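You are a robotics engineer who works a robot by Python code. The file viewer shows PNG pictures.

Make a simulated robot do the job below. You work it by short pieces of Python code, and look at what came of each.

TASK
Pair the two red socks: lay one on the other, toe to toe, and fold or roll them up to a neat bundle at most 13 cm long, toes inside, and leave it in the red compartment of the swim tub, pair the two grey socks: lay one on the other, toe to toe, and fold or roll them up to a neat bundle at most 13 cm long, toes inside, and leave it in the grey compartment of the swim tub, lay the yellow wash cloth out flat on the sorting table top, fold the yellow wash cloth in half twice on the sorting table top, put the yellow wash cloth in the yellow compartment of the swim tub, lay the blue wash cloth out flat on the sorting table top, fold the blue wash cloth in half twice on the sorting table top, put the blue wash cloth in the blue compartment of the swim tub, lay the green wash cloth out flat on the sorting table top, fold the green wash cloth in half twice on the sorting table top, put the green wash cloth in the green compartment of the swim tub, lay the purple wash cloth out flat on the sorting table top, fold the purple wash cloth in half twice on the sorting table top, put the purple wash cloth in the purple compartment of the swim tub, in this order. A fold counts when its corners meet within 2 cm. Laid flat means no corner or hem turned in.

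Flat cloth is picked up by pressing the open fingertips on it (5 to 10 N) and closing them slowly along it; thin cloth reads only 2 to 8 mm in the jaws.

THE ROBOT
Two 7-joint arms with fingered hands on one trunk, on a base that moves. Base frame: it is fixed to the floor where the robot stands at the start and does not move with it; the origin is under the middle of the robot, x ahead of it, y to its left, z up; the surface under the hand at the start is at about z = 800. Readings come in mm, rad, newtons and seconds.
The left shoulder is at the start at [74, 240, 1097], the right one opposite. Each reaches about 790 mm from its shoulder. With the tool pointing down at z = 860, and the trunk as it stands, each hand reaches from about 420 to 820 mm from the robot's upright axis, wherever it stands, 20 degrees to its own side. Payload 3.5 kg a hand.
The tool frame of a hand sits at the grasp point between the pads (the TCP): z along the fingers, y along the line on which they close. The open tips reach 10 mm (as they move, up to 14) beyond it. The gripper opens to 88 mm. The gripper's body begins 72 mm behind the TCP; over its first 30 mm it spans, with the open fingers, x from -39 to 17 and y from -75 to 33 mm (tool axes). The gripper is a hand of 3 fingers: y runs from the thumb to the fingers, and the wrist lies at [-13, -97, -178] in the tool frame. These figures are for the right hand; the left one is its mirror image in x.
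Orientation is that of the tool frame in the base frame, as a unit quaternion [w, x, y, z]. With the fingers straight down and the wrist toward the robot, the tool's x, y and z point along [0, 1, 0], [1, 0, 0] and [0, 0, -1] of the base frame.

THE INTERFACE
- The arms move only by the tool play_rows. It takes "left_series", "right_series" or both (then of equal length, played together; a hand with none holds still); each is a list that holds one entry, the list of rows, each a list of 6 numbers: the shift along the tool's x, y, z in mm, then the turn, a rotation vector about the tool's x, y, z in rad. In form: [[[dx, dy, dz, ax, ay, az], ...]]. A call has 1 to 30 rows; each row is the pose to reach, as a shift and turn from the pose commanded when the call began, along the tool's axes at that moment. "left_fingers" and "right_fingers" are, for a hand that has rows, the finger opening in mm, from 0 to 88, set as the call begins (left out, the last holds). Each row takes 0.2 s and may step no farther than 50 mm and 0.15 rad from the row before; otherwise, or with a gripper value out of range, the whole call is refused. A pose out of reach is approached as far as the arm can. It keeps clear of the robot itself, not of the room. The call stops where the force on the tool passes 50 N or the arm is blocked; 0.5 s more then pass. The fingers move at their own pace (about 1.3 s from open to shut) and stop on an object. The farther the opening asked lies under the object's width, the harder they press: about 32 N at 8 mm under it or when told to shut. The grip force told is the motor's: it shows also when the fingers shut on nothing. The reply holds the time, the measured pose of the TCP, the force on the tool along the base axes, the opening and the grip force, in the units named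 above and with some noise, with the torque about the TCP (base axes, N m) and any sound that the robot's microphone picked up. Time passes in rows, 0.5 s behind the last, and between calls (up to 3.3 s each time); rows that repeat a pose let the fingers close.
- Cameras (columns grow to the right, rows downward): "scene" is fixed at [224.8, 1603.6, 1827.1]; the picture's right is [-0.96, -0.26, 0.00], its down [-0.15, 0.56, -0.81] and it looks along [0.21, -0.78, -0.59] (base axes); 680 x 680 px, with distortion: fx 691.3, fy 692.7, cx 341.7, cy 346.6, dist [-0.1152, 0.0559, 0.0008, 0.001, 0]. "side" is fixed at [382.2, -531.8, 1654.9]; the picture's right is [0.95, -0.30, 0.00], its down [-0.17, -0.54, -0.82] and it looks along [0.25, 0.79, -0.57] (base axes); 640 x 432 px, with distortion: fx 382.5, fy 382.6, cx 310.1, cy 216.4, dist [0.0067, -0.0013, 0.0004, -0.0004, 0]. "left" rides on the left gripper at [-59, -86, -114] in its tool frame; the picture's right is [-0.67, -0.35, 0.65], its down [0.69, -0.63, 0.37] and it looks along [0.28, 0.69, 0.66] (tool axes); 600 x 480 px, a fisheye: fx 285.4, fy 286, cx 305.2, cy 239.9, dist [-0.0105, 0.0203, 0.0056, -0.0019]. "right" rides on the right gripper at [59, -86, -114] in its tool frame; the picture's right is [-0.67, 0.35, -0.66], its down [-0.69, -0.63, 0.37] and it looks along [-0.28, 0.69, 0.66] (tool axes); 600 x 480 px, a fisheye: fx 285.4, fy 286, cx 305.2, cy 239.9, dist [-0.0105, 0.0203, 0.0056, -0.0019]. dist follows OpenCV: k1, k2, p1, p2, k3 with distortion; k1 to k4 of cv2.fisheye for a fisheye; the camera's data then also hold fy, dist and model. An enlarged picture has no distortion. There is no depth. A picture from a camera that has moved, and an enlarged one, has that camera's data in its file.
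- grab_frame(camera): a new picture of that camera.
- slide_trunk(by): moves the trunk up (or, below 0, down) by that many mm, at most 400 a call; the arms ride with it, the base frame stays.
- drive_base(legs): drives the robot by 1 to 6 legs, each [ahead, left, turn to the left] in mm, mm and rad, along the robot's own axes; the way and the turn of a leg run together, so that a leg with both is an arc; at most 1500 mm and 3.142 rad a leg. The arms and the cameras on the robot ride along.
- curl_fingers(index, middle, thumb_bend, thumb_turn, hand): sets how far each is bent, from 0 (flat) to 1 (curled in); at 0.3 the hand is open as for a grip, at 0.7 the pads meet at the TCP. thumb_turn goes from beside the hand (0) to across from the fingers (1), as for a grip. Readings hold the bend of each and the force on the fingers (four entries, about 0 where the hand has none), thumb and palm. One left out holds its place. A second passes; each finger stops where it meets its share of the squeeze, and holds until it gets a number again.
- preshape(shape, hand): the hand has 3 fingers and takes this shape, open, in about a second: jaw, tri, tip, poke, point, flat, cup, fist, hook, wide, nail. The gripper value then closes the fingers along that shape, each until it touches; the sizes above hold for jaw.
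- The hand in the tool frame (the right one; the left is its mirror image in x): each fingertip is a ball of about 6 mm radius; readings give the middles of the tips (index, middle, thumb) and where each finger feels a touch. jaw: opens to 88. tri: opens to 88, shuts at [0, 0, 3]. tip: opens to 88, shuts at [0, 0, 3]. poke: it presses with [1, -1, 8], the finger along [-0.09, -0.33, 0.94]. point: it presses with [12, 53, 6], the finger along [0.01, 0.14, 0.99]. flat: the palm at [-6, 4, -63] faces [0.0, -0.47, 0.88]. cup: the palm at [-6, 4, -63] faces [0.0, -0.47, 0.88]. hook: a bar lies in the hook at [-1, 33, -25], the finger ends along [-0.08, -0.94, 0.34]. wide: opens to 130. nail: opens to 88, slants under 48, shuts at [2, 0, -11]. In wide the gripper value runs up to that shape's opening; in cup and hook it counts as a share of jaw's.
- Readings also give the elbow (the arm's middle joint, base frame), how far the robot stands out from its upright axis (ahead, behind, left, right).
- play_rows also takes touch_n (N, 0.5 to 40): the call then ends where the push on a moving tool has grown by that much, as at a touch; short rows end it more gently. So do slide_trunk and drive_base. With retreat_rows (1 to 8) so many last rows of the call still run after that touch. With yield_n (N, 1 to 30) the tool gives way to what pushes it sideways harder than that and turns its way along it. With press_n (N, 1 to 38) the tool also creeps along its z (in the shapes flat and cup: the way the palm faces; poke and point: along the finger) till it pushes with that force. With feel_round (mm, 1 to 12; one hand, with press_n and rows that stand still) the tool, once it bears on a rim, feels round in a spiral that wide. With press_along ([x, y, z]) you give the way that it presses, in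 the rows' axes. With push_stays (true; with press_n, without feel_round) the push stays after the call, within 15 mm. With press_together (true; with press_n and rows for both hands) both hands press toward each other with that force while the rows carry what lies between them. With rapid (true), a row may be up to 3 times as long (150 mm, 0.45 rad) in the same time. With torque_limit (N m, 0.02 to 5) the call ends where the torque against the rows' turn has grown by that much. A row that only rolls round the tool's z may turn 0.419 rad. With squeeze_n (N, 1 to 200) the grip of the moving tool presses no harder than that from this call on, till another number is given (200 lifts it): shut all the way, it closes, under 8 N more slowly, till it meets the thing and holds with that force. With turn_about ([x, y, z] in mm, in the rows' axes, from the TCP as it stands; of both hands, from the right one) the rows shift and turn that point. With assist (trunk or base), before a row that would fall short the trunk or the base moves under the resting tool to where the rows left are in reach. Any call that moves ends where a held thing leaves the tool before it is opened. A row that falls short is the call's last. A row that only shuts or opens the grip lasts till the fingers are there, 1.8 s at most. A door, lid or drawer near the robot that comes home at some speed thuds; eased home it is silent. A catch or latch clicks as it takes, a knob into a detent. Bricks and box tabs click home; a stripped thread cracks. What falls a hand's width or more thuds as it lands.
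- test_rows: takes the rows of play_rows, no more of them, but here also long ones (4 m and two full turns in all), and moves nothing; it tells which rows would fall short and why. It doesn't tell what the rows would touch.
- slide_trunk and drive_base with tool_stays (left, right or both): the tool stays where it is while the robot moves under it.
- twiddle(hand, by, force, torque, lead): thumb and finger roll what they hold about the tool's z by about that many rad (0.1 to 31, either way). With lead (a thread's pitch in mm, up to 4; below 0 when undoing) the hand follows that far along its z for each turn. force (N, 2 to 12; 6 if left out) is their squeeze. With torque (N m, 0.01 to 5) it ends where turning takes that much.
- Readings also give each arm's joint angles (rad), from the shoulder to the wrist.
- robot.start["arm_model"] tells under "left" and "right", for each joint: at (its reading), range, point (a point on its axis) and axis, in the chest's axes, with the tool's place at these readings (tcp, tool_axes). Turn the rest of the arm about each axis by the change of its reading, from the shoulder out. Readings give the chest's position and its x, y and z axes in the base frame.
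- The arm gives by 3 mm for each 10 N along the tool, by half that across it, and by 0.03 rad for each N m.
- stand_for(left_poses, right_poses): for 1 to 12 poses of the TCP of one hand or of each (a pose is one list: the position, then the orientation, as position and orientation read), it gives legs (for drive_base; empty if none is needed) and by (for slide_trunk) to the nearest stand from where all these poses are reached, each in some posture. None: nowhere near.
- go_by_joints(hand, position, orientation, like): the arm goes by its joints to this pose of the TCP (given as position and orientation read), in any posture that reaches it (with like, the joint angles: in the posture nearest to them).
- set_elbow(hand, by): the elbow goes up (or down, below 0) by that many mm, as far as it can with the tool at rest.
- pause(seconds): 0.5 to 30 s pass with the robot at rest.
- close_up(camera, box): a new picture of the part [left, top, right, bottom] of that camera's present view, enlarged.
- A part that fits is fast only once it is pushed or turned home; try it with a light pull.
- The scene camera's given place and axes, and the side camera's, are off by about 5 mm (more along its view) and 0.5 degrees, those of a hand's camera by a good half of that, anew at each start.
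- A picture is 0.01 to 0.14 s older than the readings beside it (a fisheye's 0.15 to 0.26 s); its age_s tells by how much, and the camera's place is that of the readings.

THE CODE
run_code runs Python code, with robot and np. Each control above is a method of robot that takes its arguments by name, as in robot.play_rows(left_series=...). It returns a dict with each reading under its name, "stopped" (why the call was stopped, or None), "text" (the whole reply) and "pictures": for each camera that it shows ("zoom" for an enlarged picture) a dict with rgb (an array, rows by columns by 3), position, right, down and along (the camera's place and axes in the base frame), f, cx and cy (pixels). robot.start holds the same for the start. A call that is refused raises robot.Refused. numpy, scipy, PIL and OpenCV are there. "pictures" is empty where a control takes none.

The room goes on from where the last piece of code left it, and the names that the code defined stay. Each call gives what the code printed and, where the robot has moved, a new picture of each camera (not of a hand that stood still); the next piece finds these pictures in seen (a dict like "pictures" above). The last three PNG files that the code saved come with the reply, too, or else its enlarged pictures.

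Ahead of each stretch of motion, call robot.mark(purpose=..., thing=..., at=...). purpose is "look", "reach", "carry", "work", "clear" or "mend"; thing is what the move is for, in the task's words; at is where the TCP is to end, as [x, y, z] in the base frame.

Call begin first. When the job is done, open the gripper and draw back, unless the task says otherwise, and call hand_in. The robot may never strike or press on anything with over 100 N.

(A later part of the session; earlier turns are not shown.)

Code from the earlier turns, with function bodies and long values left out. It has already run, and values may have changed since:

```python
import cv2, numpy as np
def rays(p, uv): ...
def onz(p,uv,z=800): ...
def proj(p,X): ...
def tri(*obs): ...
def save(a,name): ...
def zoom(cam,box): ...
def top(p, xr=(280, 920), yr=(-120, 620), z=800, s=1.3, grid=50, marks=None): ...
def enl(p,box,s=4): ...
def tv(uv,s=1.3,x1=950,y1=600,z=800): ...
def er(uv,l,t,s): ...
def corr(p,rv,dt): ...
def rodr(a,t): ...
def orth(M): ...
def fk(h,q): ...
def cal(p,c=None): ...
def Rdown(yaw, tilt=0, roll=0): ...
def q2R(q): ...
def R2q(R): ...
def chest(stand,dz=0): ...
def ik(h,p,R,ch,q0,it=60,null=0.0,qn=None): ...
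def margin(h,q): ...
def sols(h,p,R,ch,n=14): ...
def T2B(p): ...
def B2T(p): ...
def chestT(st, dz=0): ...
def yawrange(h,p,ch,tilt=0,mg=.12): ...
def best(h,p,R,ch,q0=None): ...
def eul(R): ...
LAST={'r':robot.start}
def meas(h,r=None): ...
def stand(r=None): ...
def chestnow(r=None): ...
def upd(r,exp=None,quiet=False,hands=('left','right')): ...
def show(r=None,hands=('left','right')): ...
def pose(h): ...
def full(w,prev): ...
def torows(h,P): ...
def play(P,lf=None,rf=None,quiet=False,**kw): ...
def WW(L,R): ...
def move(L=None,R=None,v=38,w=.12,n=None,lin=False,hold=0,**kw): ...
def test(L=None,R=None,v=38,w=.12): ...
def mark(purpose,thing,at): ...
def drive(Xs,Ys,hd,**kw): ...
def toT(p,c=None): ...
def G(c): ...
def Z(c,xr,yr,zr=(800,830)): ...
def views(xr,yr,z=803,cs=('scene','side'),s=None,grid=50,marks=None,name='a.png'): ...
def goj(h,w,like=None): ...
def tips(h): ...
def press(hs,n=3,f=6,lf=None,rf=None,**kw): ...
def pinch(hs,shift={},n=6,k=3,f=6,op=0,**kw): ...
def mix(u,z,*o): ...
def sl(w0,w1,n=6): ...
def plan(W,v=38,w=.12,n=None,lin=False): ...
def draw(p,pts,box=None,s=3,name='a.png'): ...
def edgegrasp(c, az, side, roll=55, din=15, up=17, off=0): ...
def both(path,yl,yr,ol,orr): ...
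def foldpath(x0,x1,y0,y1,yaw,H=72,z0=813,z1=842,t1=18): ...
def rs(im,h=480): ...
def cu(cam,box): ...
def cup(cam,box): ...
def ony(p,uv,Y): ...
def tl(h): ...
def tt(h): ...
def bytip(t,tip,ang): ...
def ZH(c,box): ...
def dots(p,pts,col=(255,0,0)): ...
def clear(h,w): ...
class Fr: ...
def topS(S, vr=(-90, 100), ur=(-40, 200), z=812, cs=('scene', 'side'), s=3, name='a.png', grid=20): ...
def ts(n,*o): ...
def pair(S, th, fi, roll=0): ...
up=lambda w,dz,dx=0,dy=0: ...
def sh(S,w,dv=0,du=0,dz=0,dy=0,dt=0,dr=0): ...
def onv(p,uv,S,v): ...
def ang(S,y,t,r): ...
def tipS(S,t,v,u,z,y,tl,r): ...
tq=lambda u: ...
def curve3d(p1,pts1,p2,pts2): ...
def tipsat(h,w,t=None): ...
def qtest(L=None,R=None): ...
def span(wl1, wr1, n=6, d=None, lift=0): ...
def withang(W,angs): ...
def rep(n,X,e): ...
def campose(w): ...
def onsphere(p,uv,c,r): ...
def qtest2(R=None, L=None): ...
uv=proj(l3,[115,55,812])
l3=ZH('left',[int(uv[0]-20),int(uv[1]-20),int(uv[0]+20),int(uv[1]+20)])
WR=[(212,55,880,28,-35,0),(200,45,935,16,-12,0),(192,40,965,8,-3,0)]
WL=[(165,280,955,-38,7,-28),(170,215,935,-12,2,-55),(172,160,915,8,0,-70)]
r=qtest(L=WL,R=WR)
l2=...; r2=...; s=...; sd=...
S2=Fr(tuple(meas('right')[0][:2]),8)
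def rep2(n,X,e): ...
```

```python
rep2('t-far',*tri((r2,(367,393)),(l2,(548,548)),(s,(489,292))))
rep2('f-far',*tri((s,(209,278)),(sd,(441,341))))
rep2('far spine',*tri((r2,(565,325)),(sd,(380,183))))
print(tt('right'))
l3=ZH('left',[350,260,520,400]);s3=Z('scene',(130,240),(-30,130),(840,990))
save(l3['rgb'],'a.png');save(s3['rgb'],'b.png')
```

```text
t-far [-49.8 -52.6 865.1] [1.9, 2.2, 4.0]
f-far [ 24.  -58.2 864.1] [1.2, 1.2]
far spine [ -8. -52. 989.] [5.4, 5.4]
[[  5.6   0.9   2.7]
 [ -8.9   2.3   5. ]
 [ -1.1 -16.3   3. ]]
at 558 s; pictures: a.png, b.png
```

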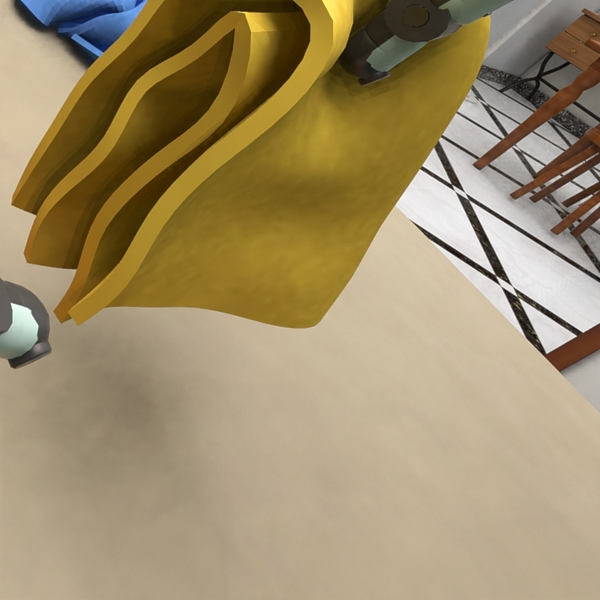

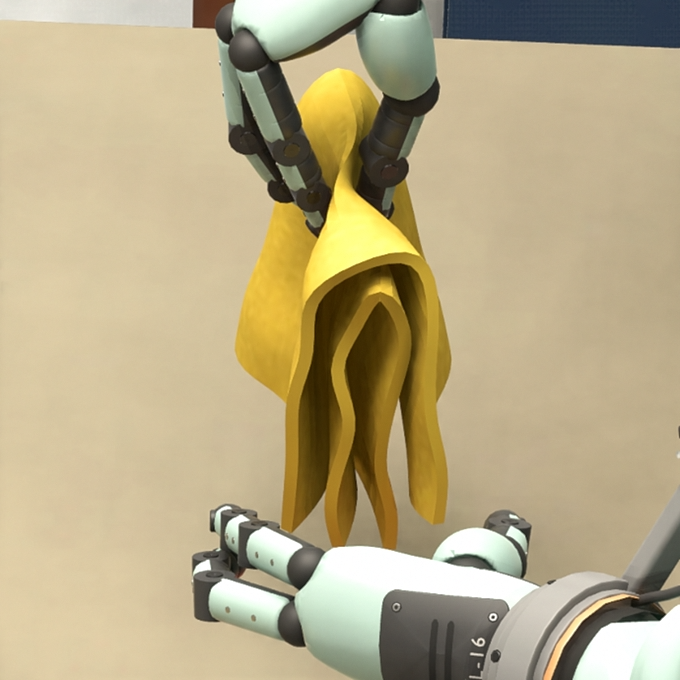

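```python
W=[S2.w(-38,88,905,0,0,-70),S2.w(-39,52,892,0,0,-70)]
print(qtest(L=W))
mark('mend','yellow wash cloth',W[-1])
move(L=W[:1],n=5,lf=16,quiet=True)
move(L=W[1:],v=16)
print([np.r_[S2.inv(t),t[2]].round(0) for t in tips('left')])
l3=ZH('left',[220,170,420,370]);r3=ZH('right',[90,180,270,360])
save(np.concatenate([l3['rgb'],r3['rgb']],1),'a.png')
```

```text
every row is in reach
t 561.0 stopped: None
  L [146.2  86.2 893.7] [  8.1   0.2 -70.2] F [ 0.1  0.5 -0.6] open 15.3 grip 0.0 q [ 1.7  0.8 -2.   2.3  2.3  1.3 -0. ]
  > left joints allow a turn about the tool's z of: [6.283, -0.524]
[array([-26.,  49., 897.]), array([-25.,  52., 884.]), array([-54.,  51., 893.])]
at 561 s; pictures: scene, left, side, a.png
```

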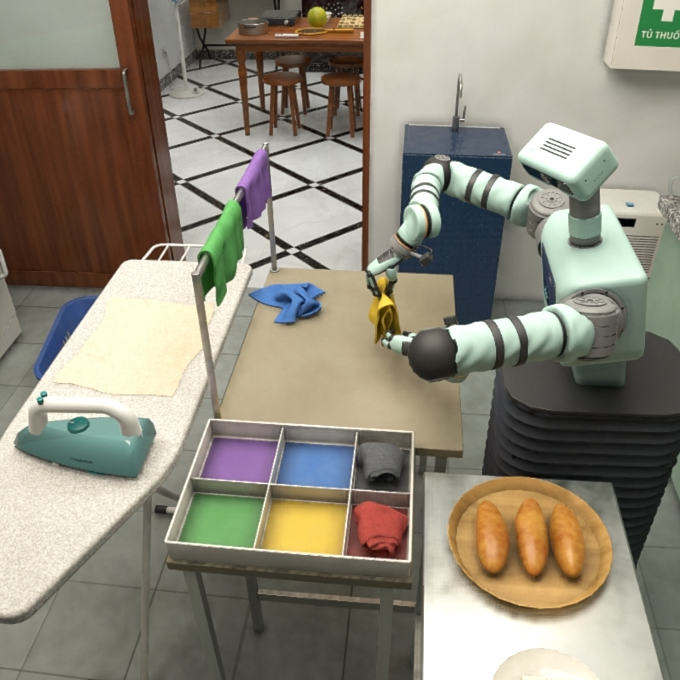

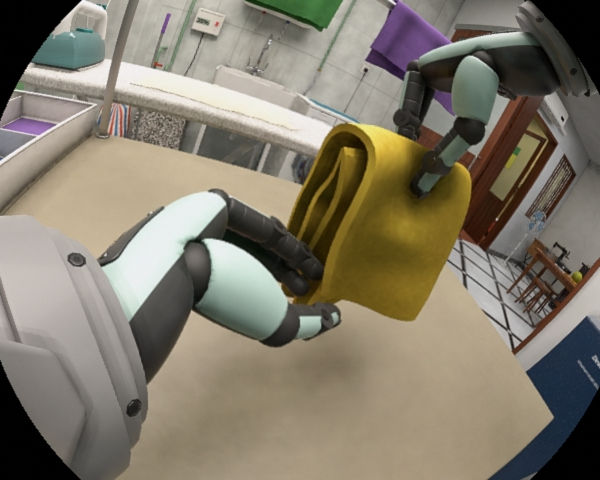

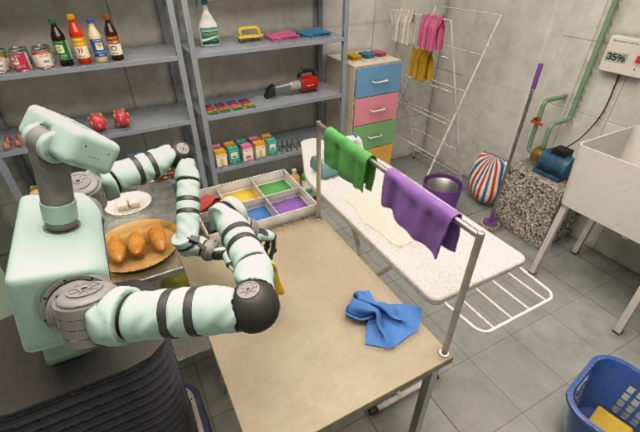

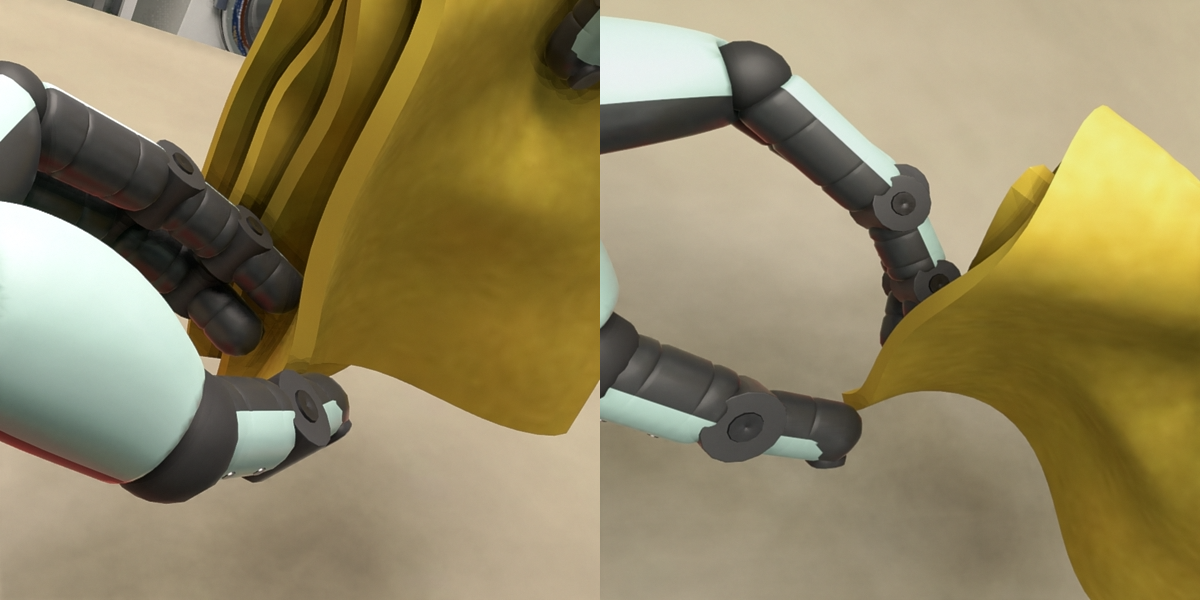

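```python
W=[S2.w(-39,44,891,28,0,-70)]
r=qtest(L=W);print(r)
if r.startswith('every'):
    move(L=W,v=12,w=.11)
    print([np.r_[S2.inv(t),t[2]].round(0) for t in tips('left')])
    l3=ZH('left',[220,170,420,370]);r3=ZH('right',[90,180,270,360])
    save(np.concatenate([l3['rgb'],r3['rgb']],1),'a.png')
```

```text
every row is in reach
t 563.0 stopped: None
  L [149.6  76.9 892.5] [ 35.8   0.1 -70.1] F [-0.4 -0.   0.1] open 15.4 grip 0.0 q [ 1.7  0.5 -1.9  2.2  2.3  2.2 -0.4]
  > left joints allow a turn about the tool's z of: [4.538, -2.269]
[array([-23.,  45., 896.]), array([-24.,  49., 883.]), array([-50.,  35., 892.])]
at 563 s; pictures: scene, left, side, a.png
```

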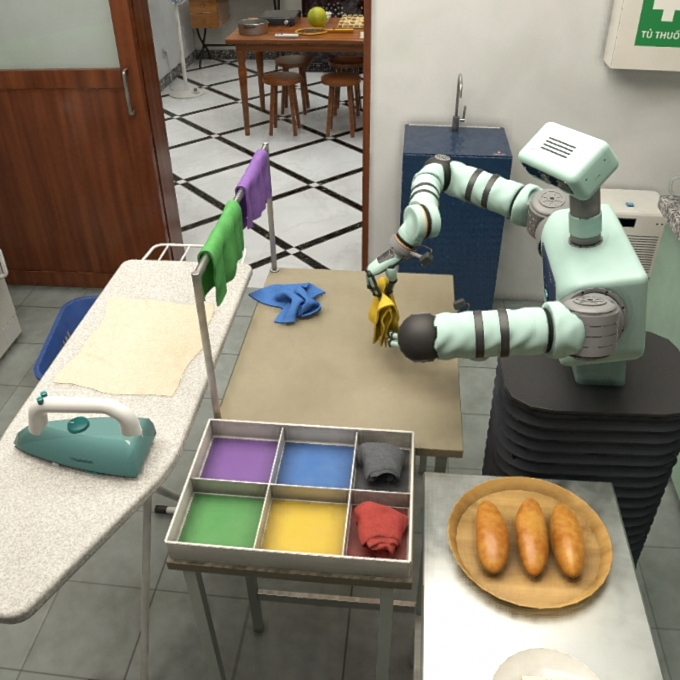

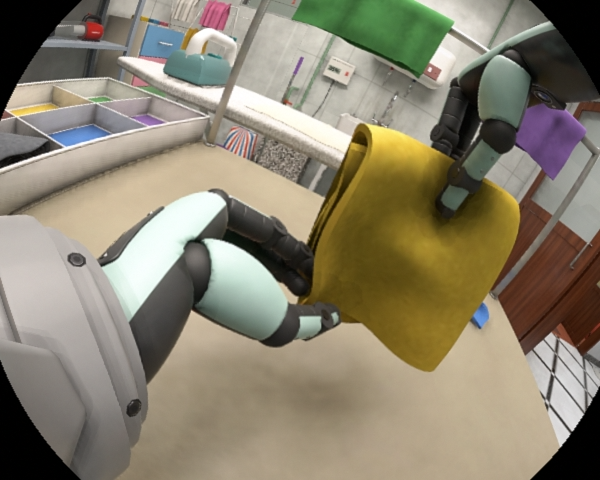

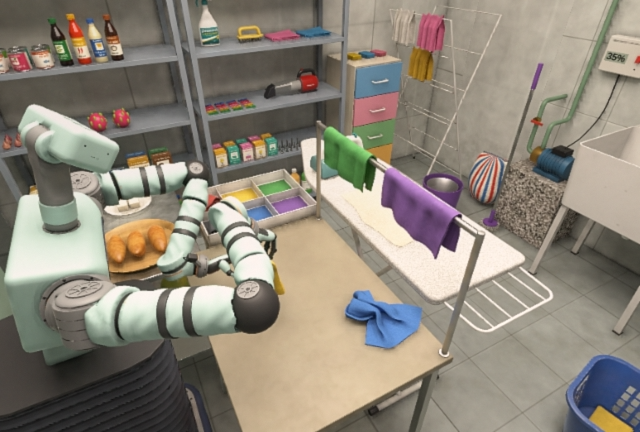

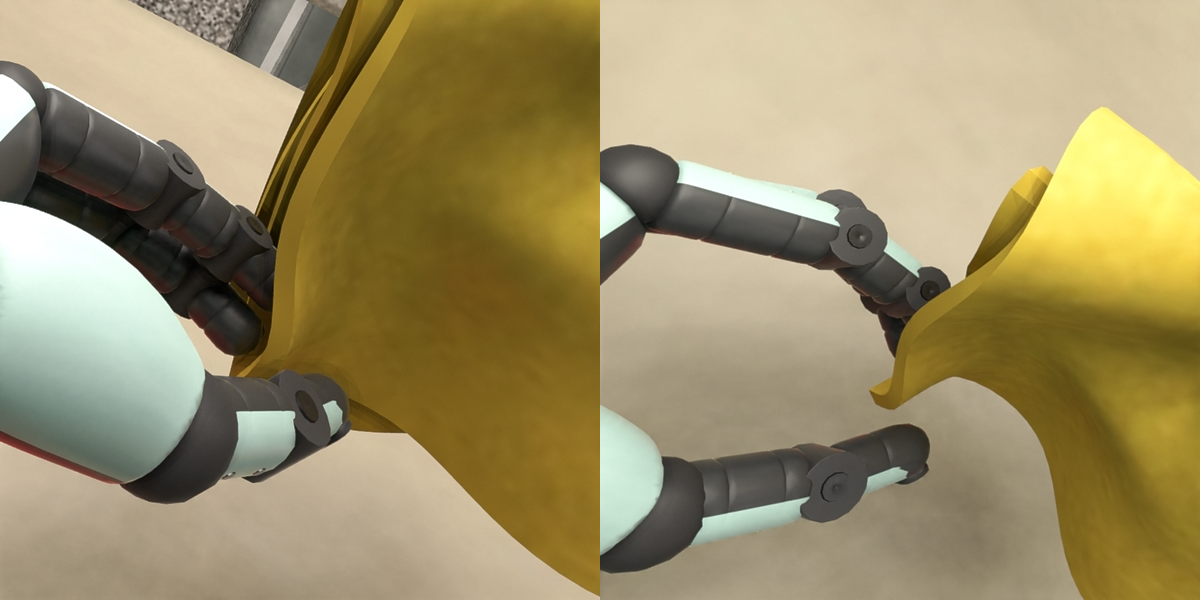

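```python
w=pose('left');w[:3]+=4*Rdown(*w[3:])[:,2]
move(L=[tuple(w)],n=1,hold=5,lf=0)
print(tt('left'))
l3=ZH('left',[220,170,420,370]);r3=ZH('right',[90,180,270,360])
save(np.concatenate([l3['rgb'],r3['rgb']],1),'a.png')
```

```text
t 564.7 stopped: None
  L [152.3  73.4 889.6] [ 35.8   0.1 -70.1] F [0.4 0.4 0.4] open 0.1 grip 32.1 q [ 1.7  0.5 -1.9  2.2  2.3  2.2 -0.4]
  > left joints allow a turn about the tool's z of: [4.538, -2.269]
[[-5.4  4.8  4.1]
 [10.7  2.5  3.7]
 [ 0.4 -8.5  3.2]]
at 565 s; pictures: scene, left, side, a.png
```

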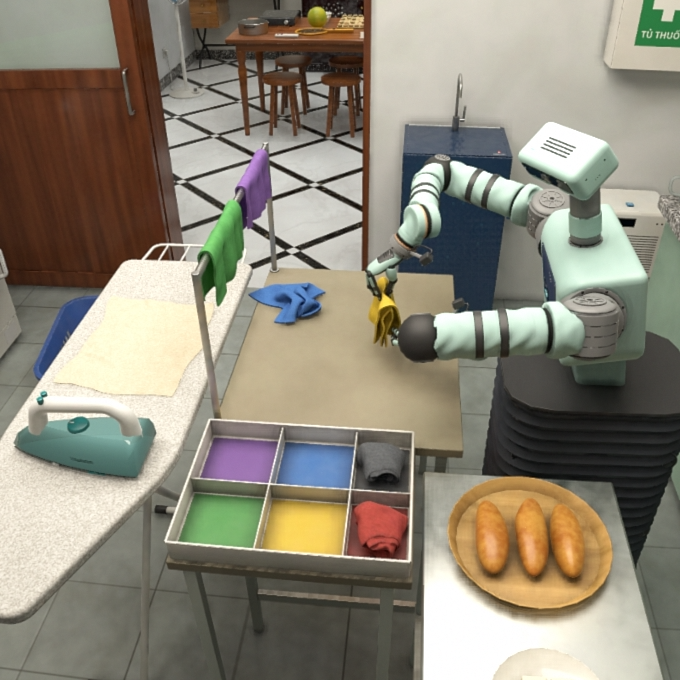

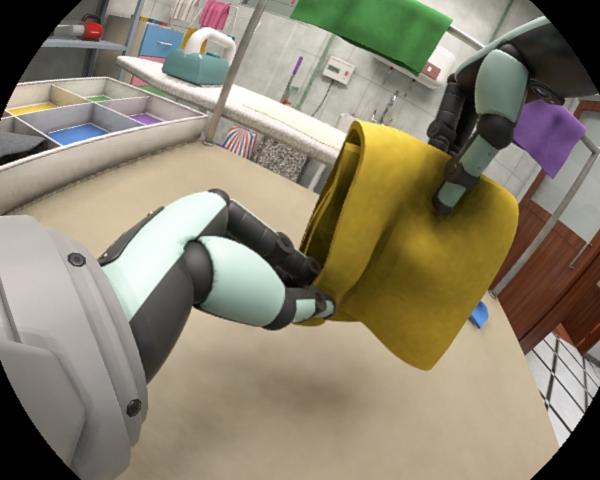

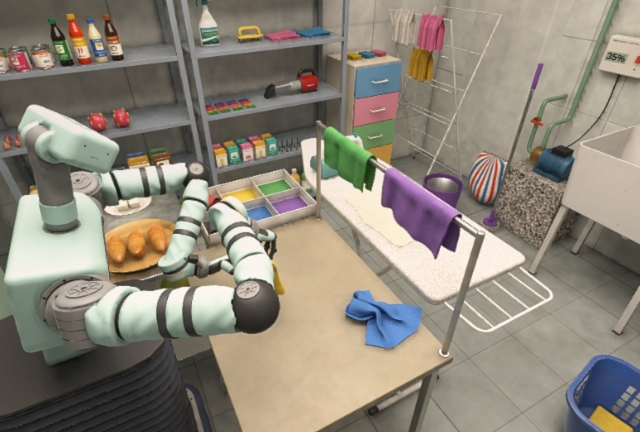

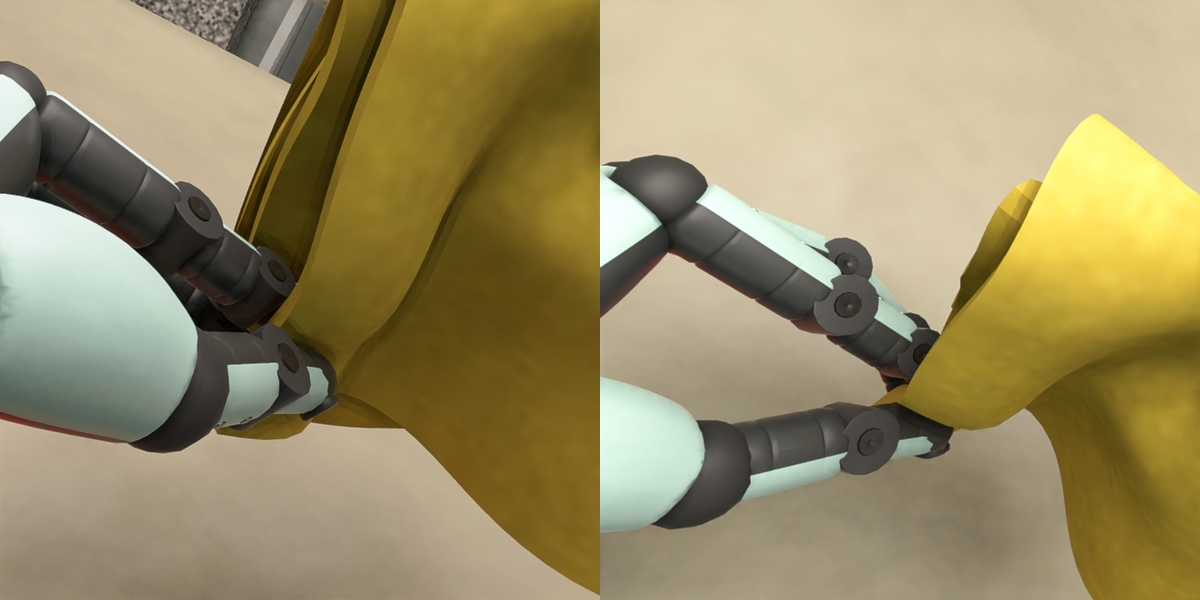

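```python
WL1=[(160,85,900,30,0,-68),(185,120,960,15,0,-55),(225,160,1070,-8,-5,-25),(258,185,1150,-22,-15,20),(275,192,1180,-22,-28,66)]
WR1=[(192,36,985,8,-3,0),(188,-20,1020,0,0,15),(175,-30,1025,-15,0,35),(165,20,1020,-35,0,52),(150,90,1012,-48,0,60)]
r=qtest2(L=WL1,R=WR1);print(r)
P_=plan(WW(WL1,WR1),v=38,w=.13);print(len(P_['left']))
ch=chestnow();qL=np.array(LAST['r']['left_joint angles']);qR=np.array(LAST['r']['right_joint angles'])
for a,b in list(zip(P_['left'],P_['right']))[::3]:
    qL,eL,PL=ik('left',a[:3],Rdown(*a[3:]),ch,qL,it=30);qR,eR,PR=ik('right',b[:3],Rdown(*b[3:]),ch,qR,it=30)
    print(qL.round(1),round(eL),PL[3].round(0),qR.round(1),round(eR),PR[3].round(0))
```

```text
left hand would fall short: row 3, 4, 5 (row 3: joint 5, 7 at its end (1 is at the shoulder); short by 35.0 mm and 0.192 rad; another posture of the arm reaches the last pose; with assist the robot looks for a place from which the rows are in reach)
right hand would fall short: row 4, 5 (row 4: joint 4 at its end (1 is at the shoulder); short by 24.0 mm and 0.227 rad; another posture of the arm re
24
[ 1.7  0.5 -1.9  2.3  2.3  2.1 -0.4] 0 [ 100.  384. 1091.] [ 1.7  1.  -1.2  2.1  1.7 -1.8  2. ] 0 [  64. -269. 1151.]
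[ 1.9  1.  -1.9  2.4  2.9  1.2 -0.3] 13 [  62.  479. 1191.] [ 1.6  1.3 -1.   2.2  1.7 -1.6  1.9] 0 [   5. -342. 1159.]
[ 2.7  0.8 -2.6  2.2  2.9  0.3  0.5] 18 [ -24.  397. 1366.] [ 1.5  1.4 -1.   2.3  1.6 -1.4  2.1] 0 [ -30. -370. 1154.]
[ 2.8  0.8 -2.6  1.9  2.8 -0.3  0.6] 2 [ -49.  393. 1384.] [ 1.4  1.5 -0.9  2.4  1.4 -1.3  2.4] 0 [ -49. -383. 1151.]
[ 2.8  0.7 -2.5  1.6  2.9 -0.8  0.6] 0 [ -47.  364. 1388.] [ 1.3  1.4 -0.9  2.5  1.2 -1.5  2.8] 19 [ -32. -375. 1134.]
[ 2.8  0.6 -2.5  1.4  2.8 -1.1  0.5] 0 [ -46.  318. 1387.] [ 1.   1.  -0.6  2.5  1.2 -2.1  3. ] 40 [  12. -319. 1012.]
[ 2.8  0.4 -2.5  1.3  2.8 -1.3  0.5] 0 [ -48.  270. 1379.] [ 0.8  0.4 -0.5  2.5  1.1 -2.6  3. ] 30 [  -4. -193.  885.]
[ 2.9  0.3 -2.5  1.3  2.6 -1.4  0.4] 0 [ -53.  233. 1368.] [ 0.8  0.2 -0.7  2.5  0.8 -2.7  3. ] 0 [ -20. -132.  862.]
at 565 s; pictures: scene, side
```

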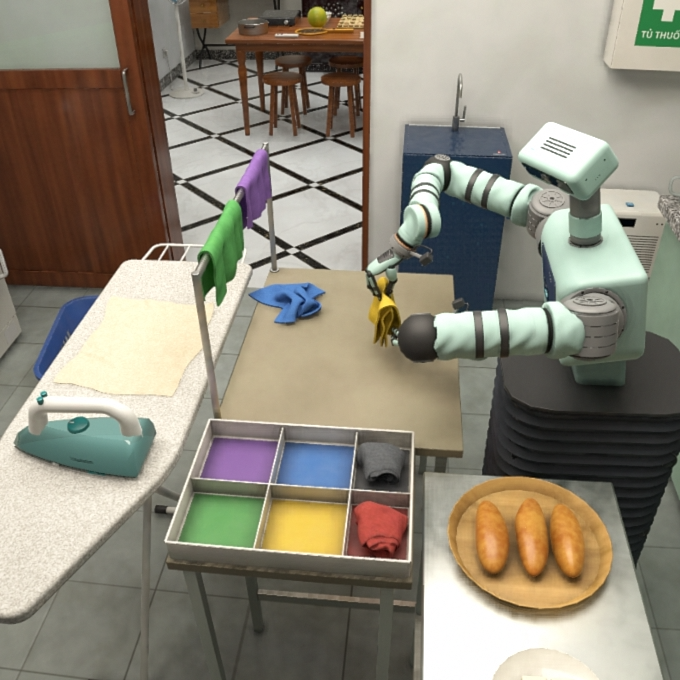

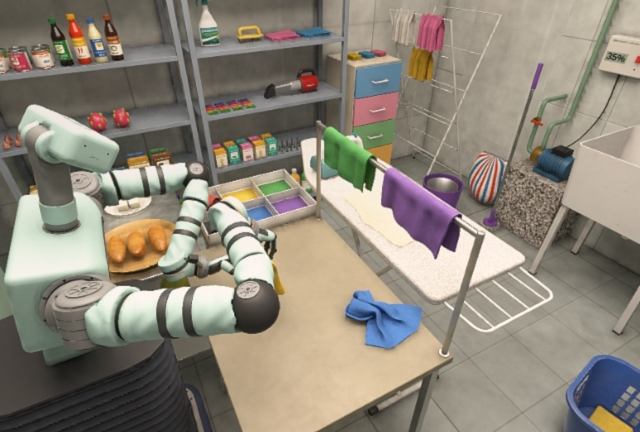

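```python
WL1=[(156,88,896,20,0,-68),(168,150,945,-25,4,-45),(210,190,1050,-55,0,-8),(250,192,1140,-52,-16,35),(270,192,1180,-32,-28,66)]
WR1=[(192,37,990,8,-3,0),(192,-15,1025,3,0,12),(195,-40,1028,-3,0,22),(198,-45,1025,-10,0,32),(200,-45,1020,-16,0,42)]
r=qtest2(L=WL1,R=WR1);print(r)
r2_=qtest(L=WL1,R=WR1);print(r2_)
if r2_.startswith('every'):
    mark('mend','yellow wash cloth',WL1[-1])
    move(R=[up(pose('right'),3)],n=3,rf=36,quiet=True)
    move(L=WL1,R=WR1,w=.13,hold=2)
    s=Z('scene',(160,350),(90,290),(850,1190));sd=Z('side',(160,350),(90,290),(850,1190))
    save(s['rgb'],'a.png');save(sd['rgb'],'b.png')
```

```text
every row is in reach
every row is in reach
t 573.6 stopped: None
  L [ 267.6  194.1 1179.8] [-31.9 -27.9  66.2] F [ 0.8  1.  -0.5] open 0.1 grip 31.9 q [ 2.7  0.6 -2.1  1.5  2.1 -1.7  0.6]
  R [ 201.1  -44.  1018.5] [-15.8  -0.   41.9] F [0.7 0.3 0.7] open 37.1 grip 0.1 q [ 1.2  1.5 -0.9  2.4  1.3 -1.1  2.2]
  > left joints allow a turn about the tool's z of: [1.047, -1.047] | right joints allow a turn about the tool's z of: [0.873, -0.698]
at 574 s; pictures: scene, right, left, side, a.png, b.png
```

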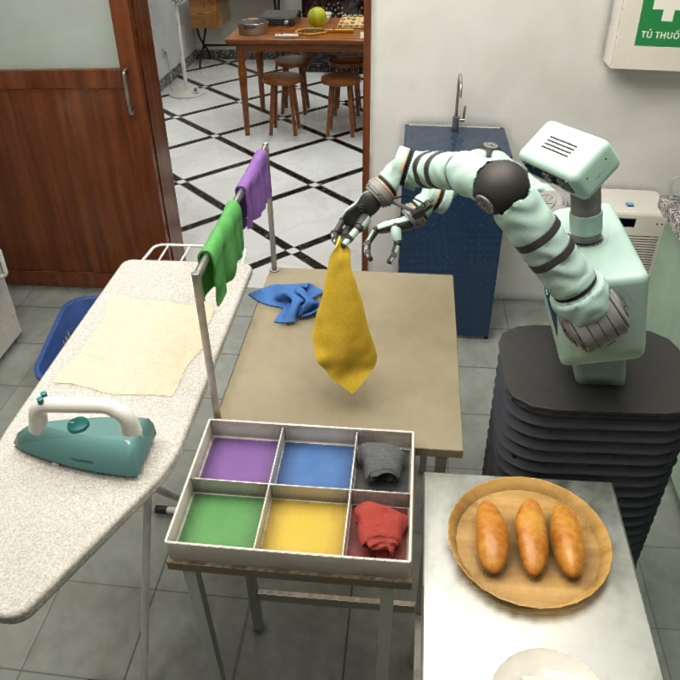

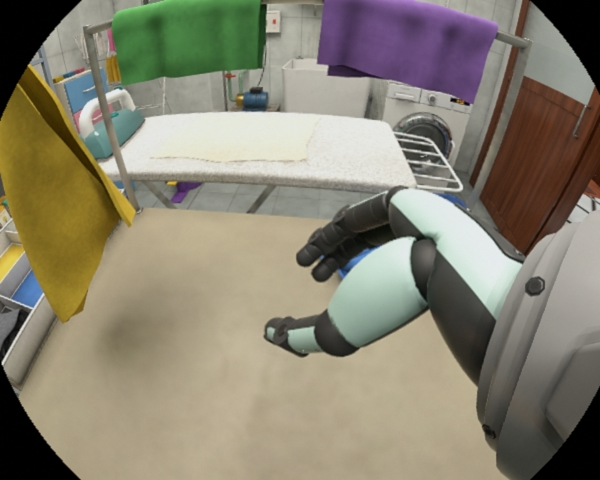

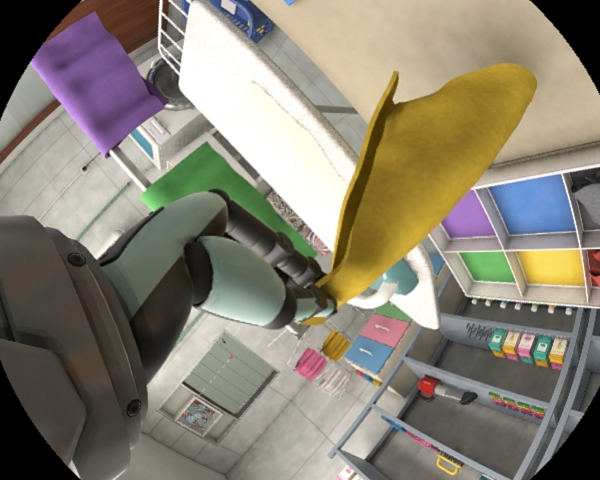

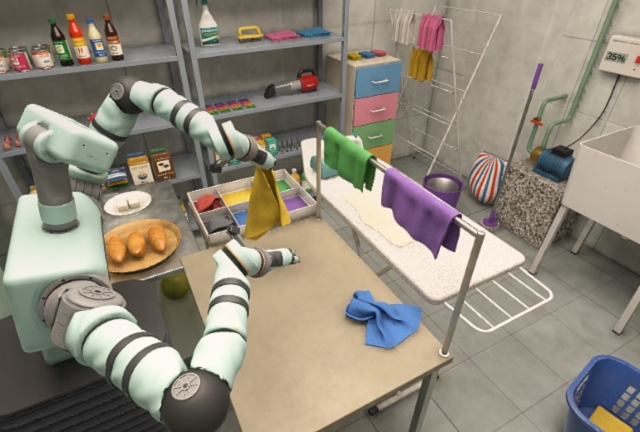

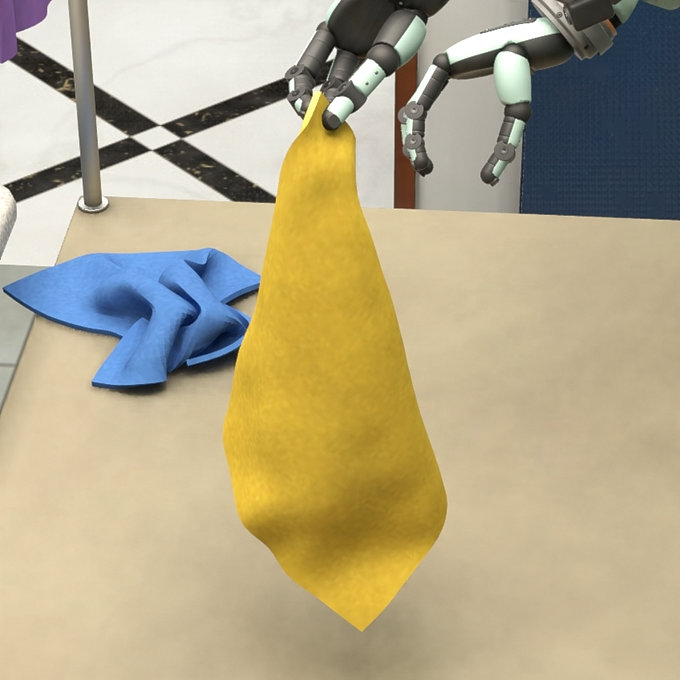

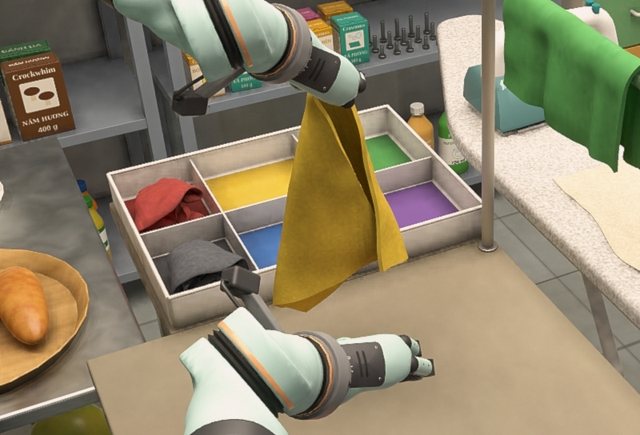

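```python
sd=Z('side',(250,330),(110,180),(940,1040));l2=ZH('left',[340,50,460,170]);r2=ZH('right',[60,150,170,260])
save(sd['rgb'],'a.png');save(np.concatenate([l2['rgb'],r2['rgb']],1),'b.png')
```

```text
at 574 s; pictures: a.png, b.png
```

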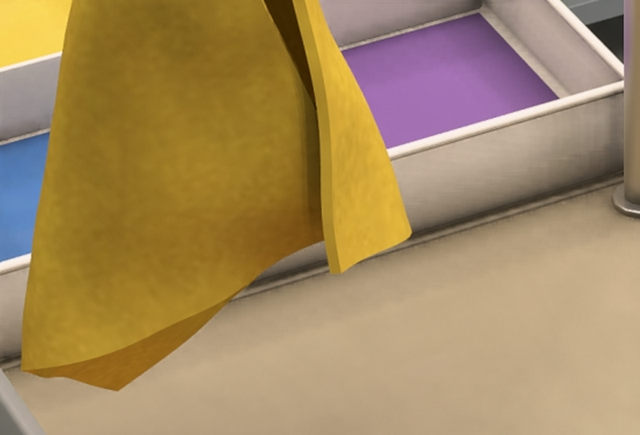

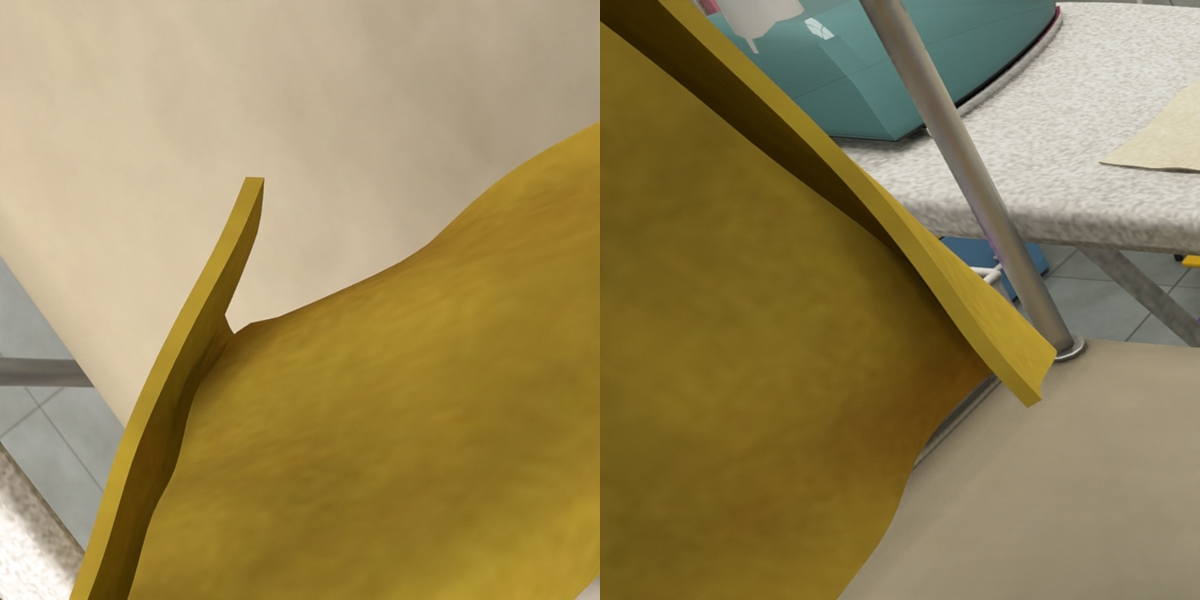

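```python
W=[(280,215,1180,-28,2,88)]
r=qtest(L=W);print(r)
if r.startswith('every'):
    move(L=W,w=.11,hold=2)
    s=Z('scene',(180,360),(110,310),(850,1190));sd=Z('side',(180,360),(110,310),(850,1190))
    save(s['rgb'],'a.png');save(sd['rgb'],'b.png')
```

```text
every row is in reach
t 576.5 stopped: None
  L [ 280.4  215.2 1178.6] [-28.2   2.2  88. ] F [-0.2 -0.5  0.4] open 0.1 grip 32.4 q [ 2.6  0.6 -2.1  1.8  1.6 -2.   1.3]
  > left joints allow a turn about the tool's z of: [1.92, -0.873]
at 578 s; pictures: scene, left, side, a.png, b.png
```

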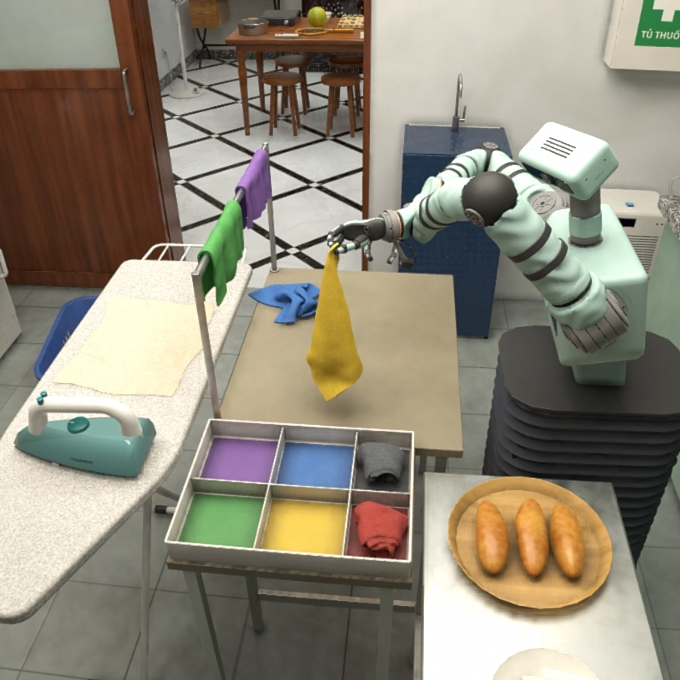

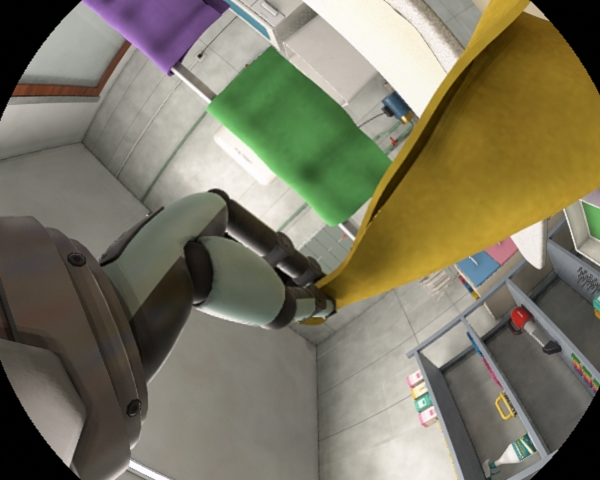

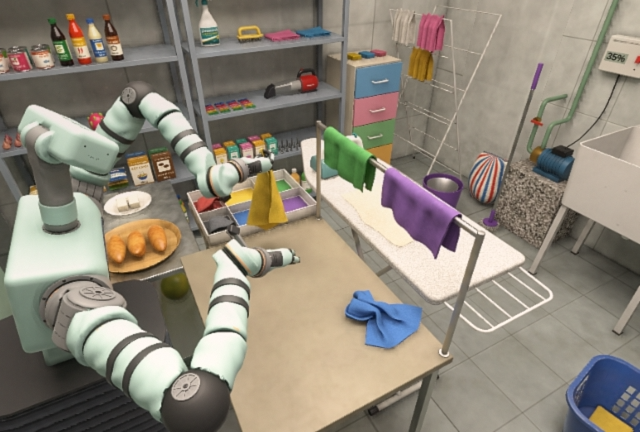

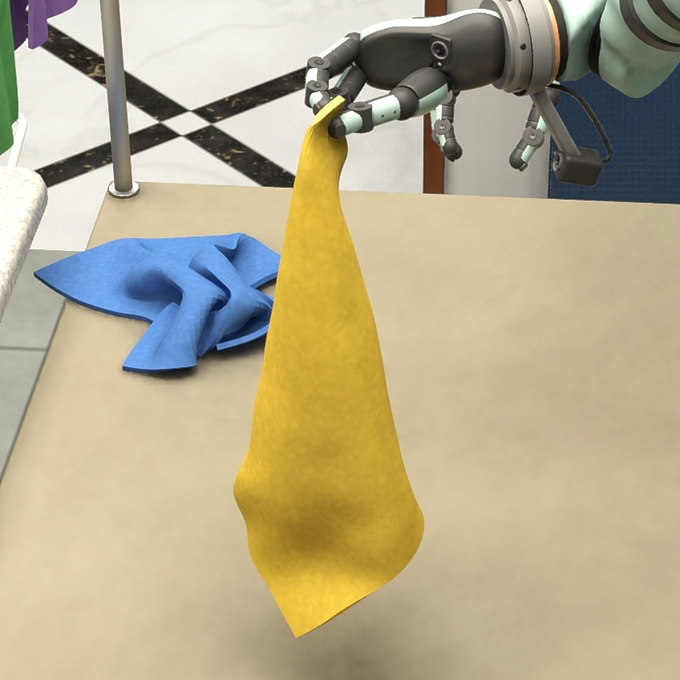

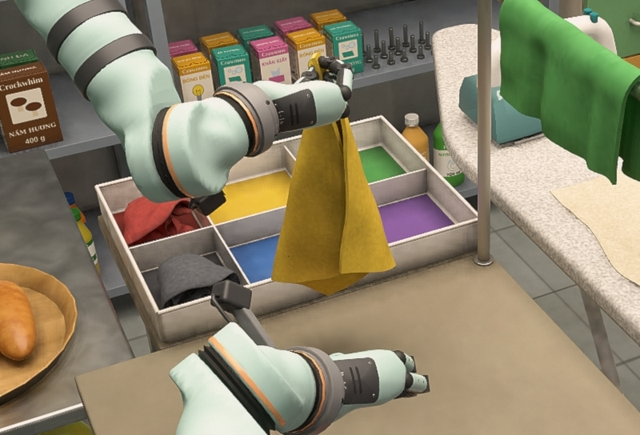

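```python
r2=G('right');l=G('left')
sd=Z('side',(250,350),(130,210),(930,1040));r2=ZH('right',[30,130,150,250])
save(sd['rgb'],'a.png');save(r2['rgb'],'b.png')
def Rz_(w,phi):
    return tuple(w[:3])+tuple(eul(Rdown(*w[3:])@rodr([0,0,1],np.radians(phi))))
ch=chestnow();q=np.array(LAST['r']['left_joint angles'])
path=[(250,215,1150,-70,0,55),(200,205,1110,-120,0,50),(150,190,1075,-160,0,65),(110,180,1065,-180,0,72),(150,180,1000,-180,0,70),(235,180,895,-180,30,68),(170,180,880,-180,50,62),(130,180,828,-180,55,55)]
print(qtest2(L=path))
for w in path:
    for w_ in sl(np.r_[pose('left')] if w is path[0] else prev,w,4): q,e,Ps=best('left',w_[:3],Rdown(*w_[3:]),ch,q0=q)
    prev=w;Rm=Rdown(*w[3:]);print(q.round(1),round(e,1),Ps[3].round(0),'z',Rm[:,2].round(2),'y',Rm[:,1].round(2),clear('left',w)[3].round(0))
```

```text
left hand would fall short: row 4, 5, 6, 7, 8 (row 4: joint 5 at its end (1 is at the shoulder); short by 20.0 mm and 0.192 rad; another posture of the arm reaches the last pose; with assist the robot looks for a place from which the rows are in reach)
[ 1.7  1.1 -0.9  2.1  1.4 -1.5  0.4] 0.0 [  31.  529. 1181.] z [ 0.8  0.3 -0.6] y [ 0.3 -0.9  0. ] [  87.  259. 1263.]
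[ 1.2  1.1 -0.4  2.   2.2 -1.3 -0.9] 0.0 [  10.  561. 1082.] z [ 0.7 -0.4 -0.6] y [-0.5 -0.9  0. ] [ 138.  353. 1234.]
[ 1.   0.8 -0.2  1.9  2.7 -1.8 -1.5] 0.0 [ 17. 508. 976.] z [ 0.3 -0.8 -0.4] y [-0.9 -0.3  0. ] [ 188.  370. 1162.]
[ 1.   0.7 -0.2  1.8  2.9 -2.  -1.6] 92.2 [ 23. 490. 966.] z [ 0.  -0.9 -0.3] y [-1. -0.  0.] [ 207.  345. 1132.]
[ 1.   0.7 -0.4  1.6  2.9 -2.1 -1.7] 81.9 [ 23. 483. 959.] z [ 0.  -0.9 -0.3] y [-1. -0.  0.] [ 247.  343. 1073.]
[ 1.8 -0.4 -2.6  0.3  2.9 -2.9  0. ] 961.5 [   8.  143. 1030.] z [-0.2 -0.9 -0.3] y [-0.9 -0.   0.5] [358. 340. 915.]
[ 3.   0.1 -0.3  0.   1.9 -2.2 -3. ] 1511.1 [-140.  179. 1380.] z [-0.4 -0.9 -0.3] y [-0.6 -0.   0.8] [305. 331. 867.]
[ 3.   0.9 -0.3  0.   1.6 -2.  -3. ] 1767.3 [-143.  435. 1414.] z [-0.5 -0.8 -0.3] y [-0.6 -0.   0.8] [278. 318. 813.]
at 579 s; pictures: scene, side, a.png, b.png
```

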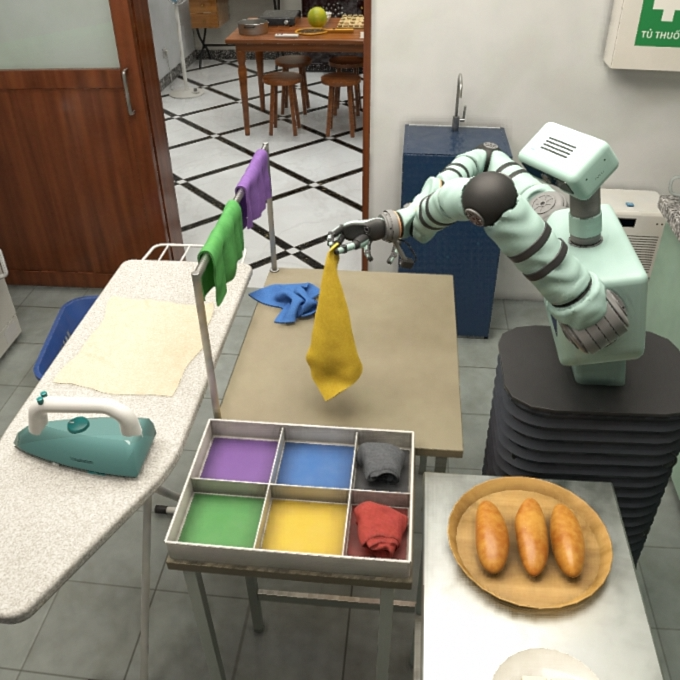

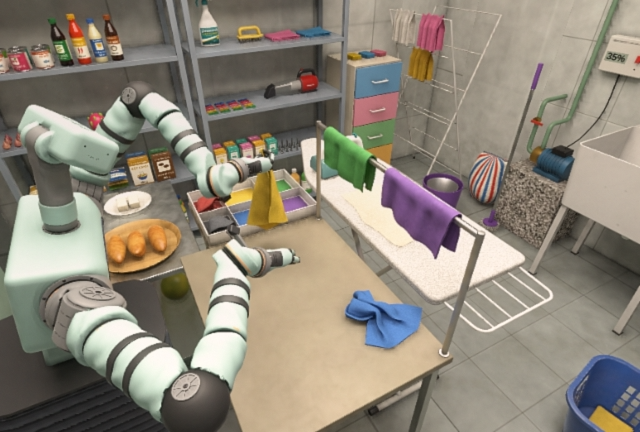

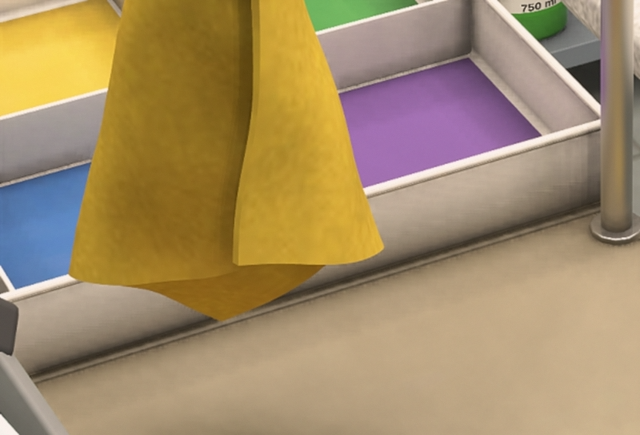

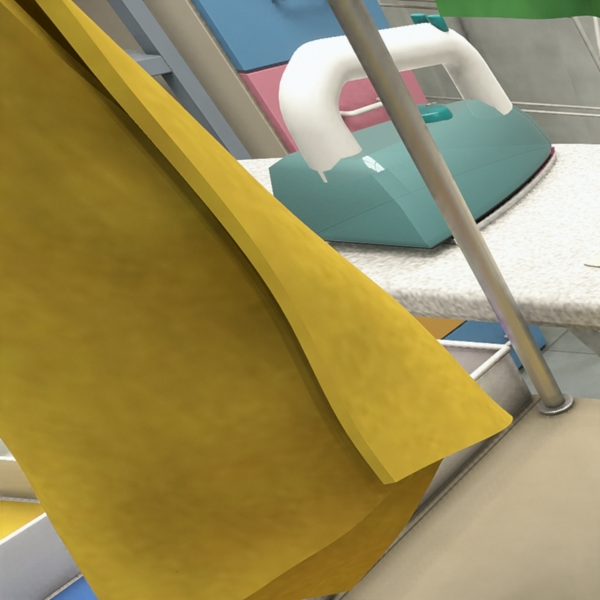

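```python
def track(h,path,q=None,w0=None,show_=True):
    ch=chestnow();q=np.array(LAST['r'][h+'_joint angles']) if q is None else q;prev=pose(h) if w0 is None else w0
    for w in path:
        for w_ in sl(prev,w,4): q,e,Ps=best(h,w_[:3],Rdown(*w_[3:]),ch,q0=q)
        prev=w;Rm=Rdown(*w[3:])
        if show_: print(q.round(1),round(e,1),'elb',Ps[3].round(0),'z',Rm[:,2].round(2),'y',Rm[:,1].round(2),'wr',clear(h,w)[3].round(0))
    return q
S=Fr((175,-35),22)
path=[(260,205,1160,-65,0,60),(210,190,1130,-110,0,50),S.w(20,228,1085,-160,-5,60),S.w(0,228,1062,-178,-10,70),S.w(70,228,985,-180,-12,70),S.w(150,228,897,-180,-25,68),S.w(85,228,890,-180,-40,62),S.w(24,228,826,-180,-55,55)]
print(np.round(path));print(qtest2(L=path));track('left',path)
```

```text
[[ 260.  205. 1160.  -65.    0.   60.]
 [ 210.  190. 1130. -110.    0.   50.]
 [ 108.  184. 1085. -138.   -5.   60.]
 [  90.  176. 1062. -156.  -10.   70.]
 [ 154.  203.  985. -158.  -12.   70.]
 [ 229.  233.  897. -158.  -25.   68.]
 [ 168.  208.  890. -158.  -40.   62.]
 [ 112.  185.  826. -158.  -55.   55.]]
every row is in reach
[ 1.8  1.  -1.   2.1  1.4 -1.6  0.5] 0.0 elb [  46.  506. 1187.] z [ 0.8  0.4 -0.5] y [ 0.4 -0.9  0. ] wr [  85.  231. 1260.]
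[ 1.4  1.1 -0.6  2.   2.  -1.2 -0.6] 0.0 elb [  17.  556. 1121.] z [ 0.7 -0.3 -0.6] y [-0.3 -0.9  0. ] wr [ 123.  325. 1254.]
[ 1.   1.  -0.2  2.3  2.3 -1.3 -1.1] 0.0 elb [ -12.  565. 1021.] z [ 0.6 -0.6 -0.5] y [-0.7 -0.7 -0.1] wr [  75.  352. 1193.]
[ 0.8  0.8 -0.1  2.2  2.5 -1.5 -1.5] 0.0 elb [-19. 536. 957.] z [ 0.4 -0.8 -0.3] y [-0.9 -0.4 -0.2] wr [  99.  359. 1151.]
[ 0.7  0.7 -0.2  1.9  2.5 -1.7 -1.8] 0.0 elb [-34. 524. 927.] z [ 0.4 -0.8 -0.3] y [-0.9 -0.4 -0.2] wr [ 167.  383. 1077.]
[ 0.7  0.7 -0.2  1.6  2.3 -1.9 -2.2] 0.0 elb [-31. 502. 911.] z [ 0.5 -0.8 -0.3] y [-0.8 -0.3 -0.4] wr [ 219.  402. 1009.]
[ 0.6  0.8 -0.4  2.1  1.9 -1.5 -2.1] 0.0 elb [-63. 548. 926.] z [ 0.6 -0.7 -0.4] y [-0.7 -0.3 -0.6] wr [ 124.  353. 1025.]
[ 0.7  1.  -0.9  2.4  1.2 -1.1 -1.8] 0.0 elb [-63. 573. 959.] z [ 0.7 -0.6 -0.3] y [-0.5 -0.2 -0.8] wr [ 26. 300. 970.]
at 579 s; pictures: scene, side
```

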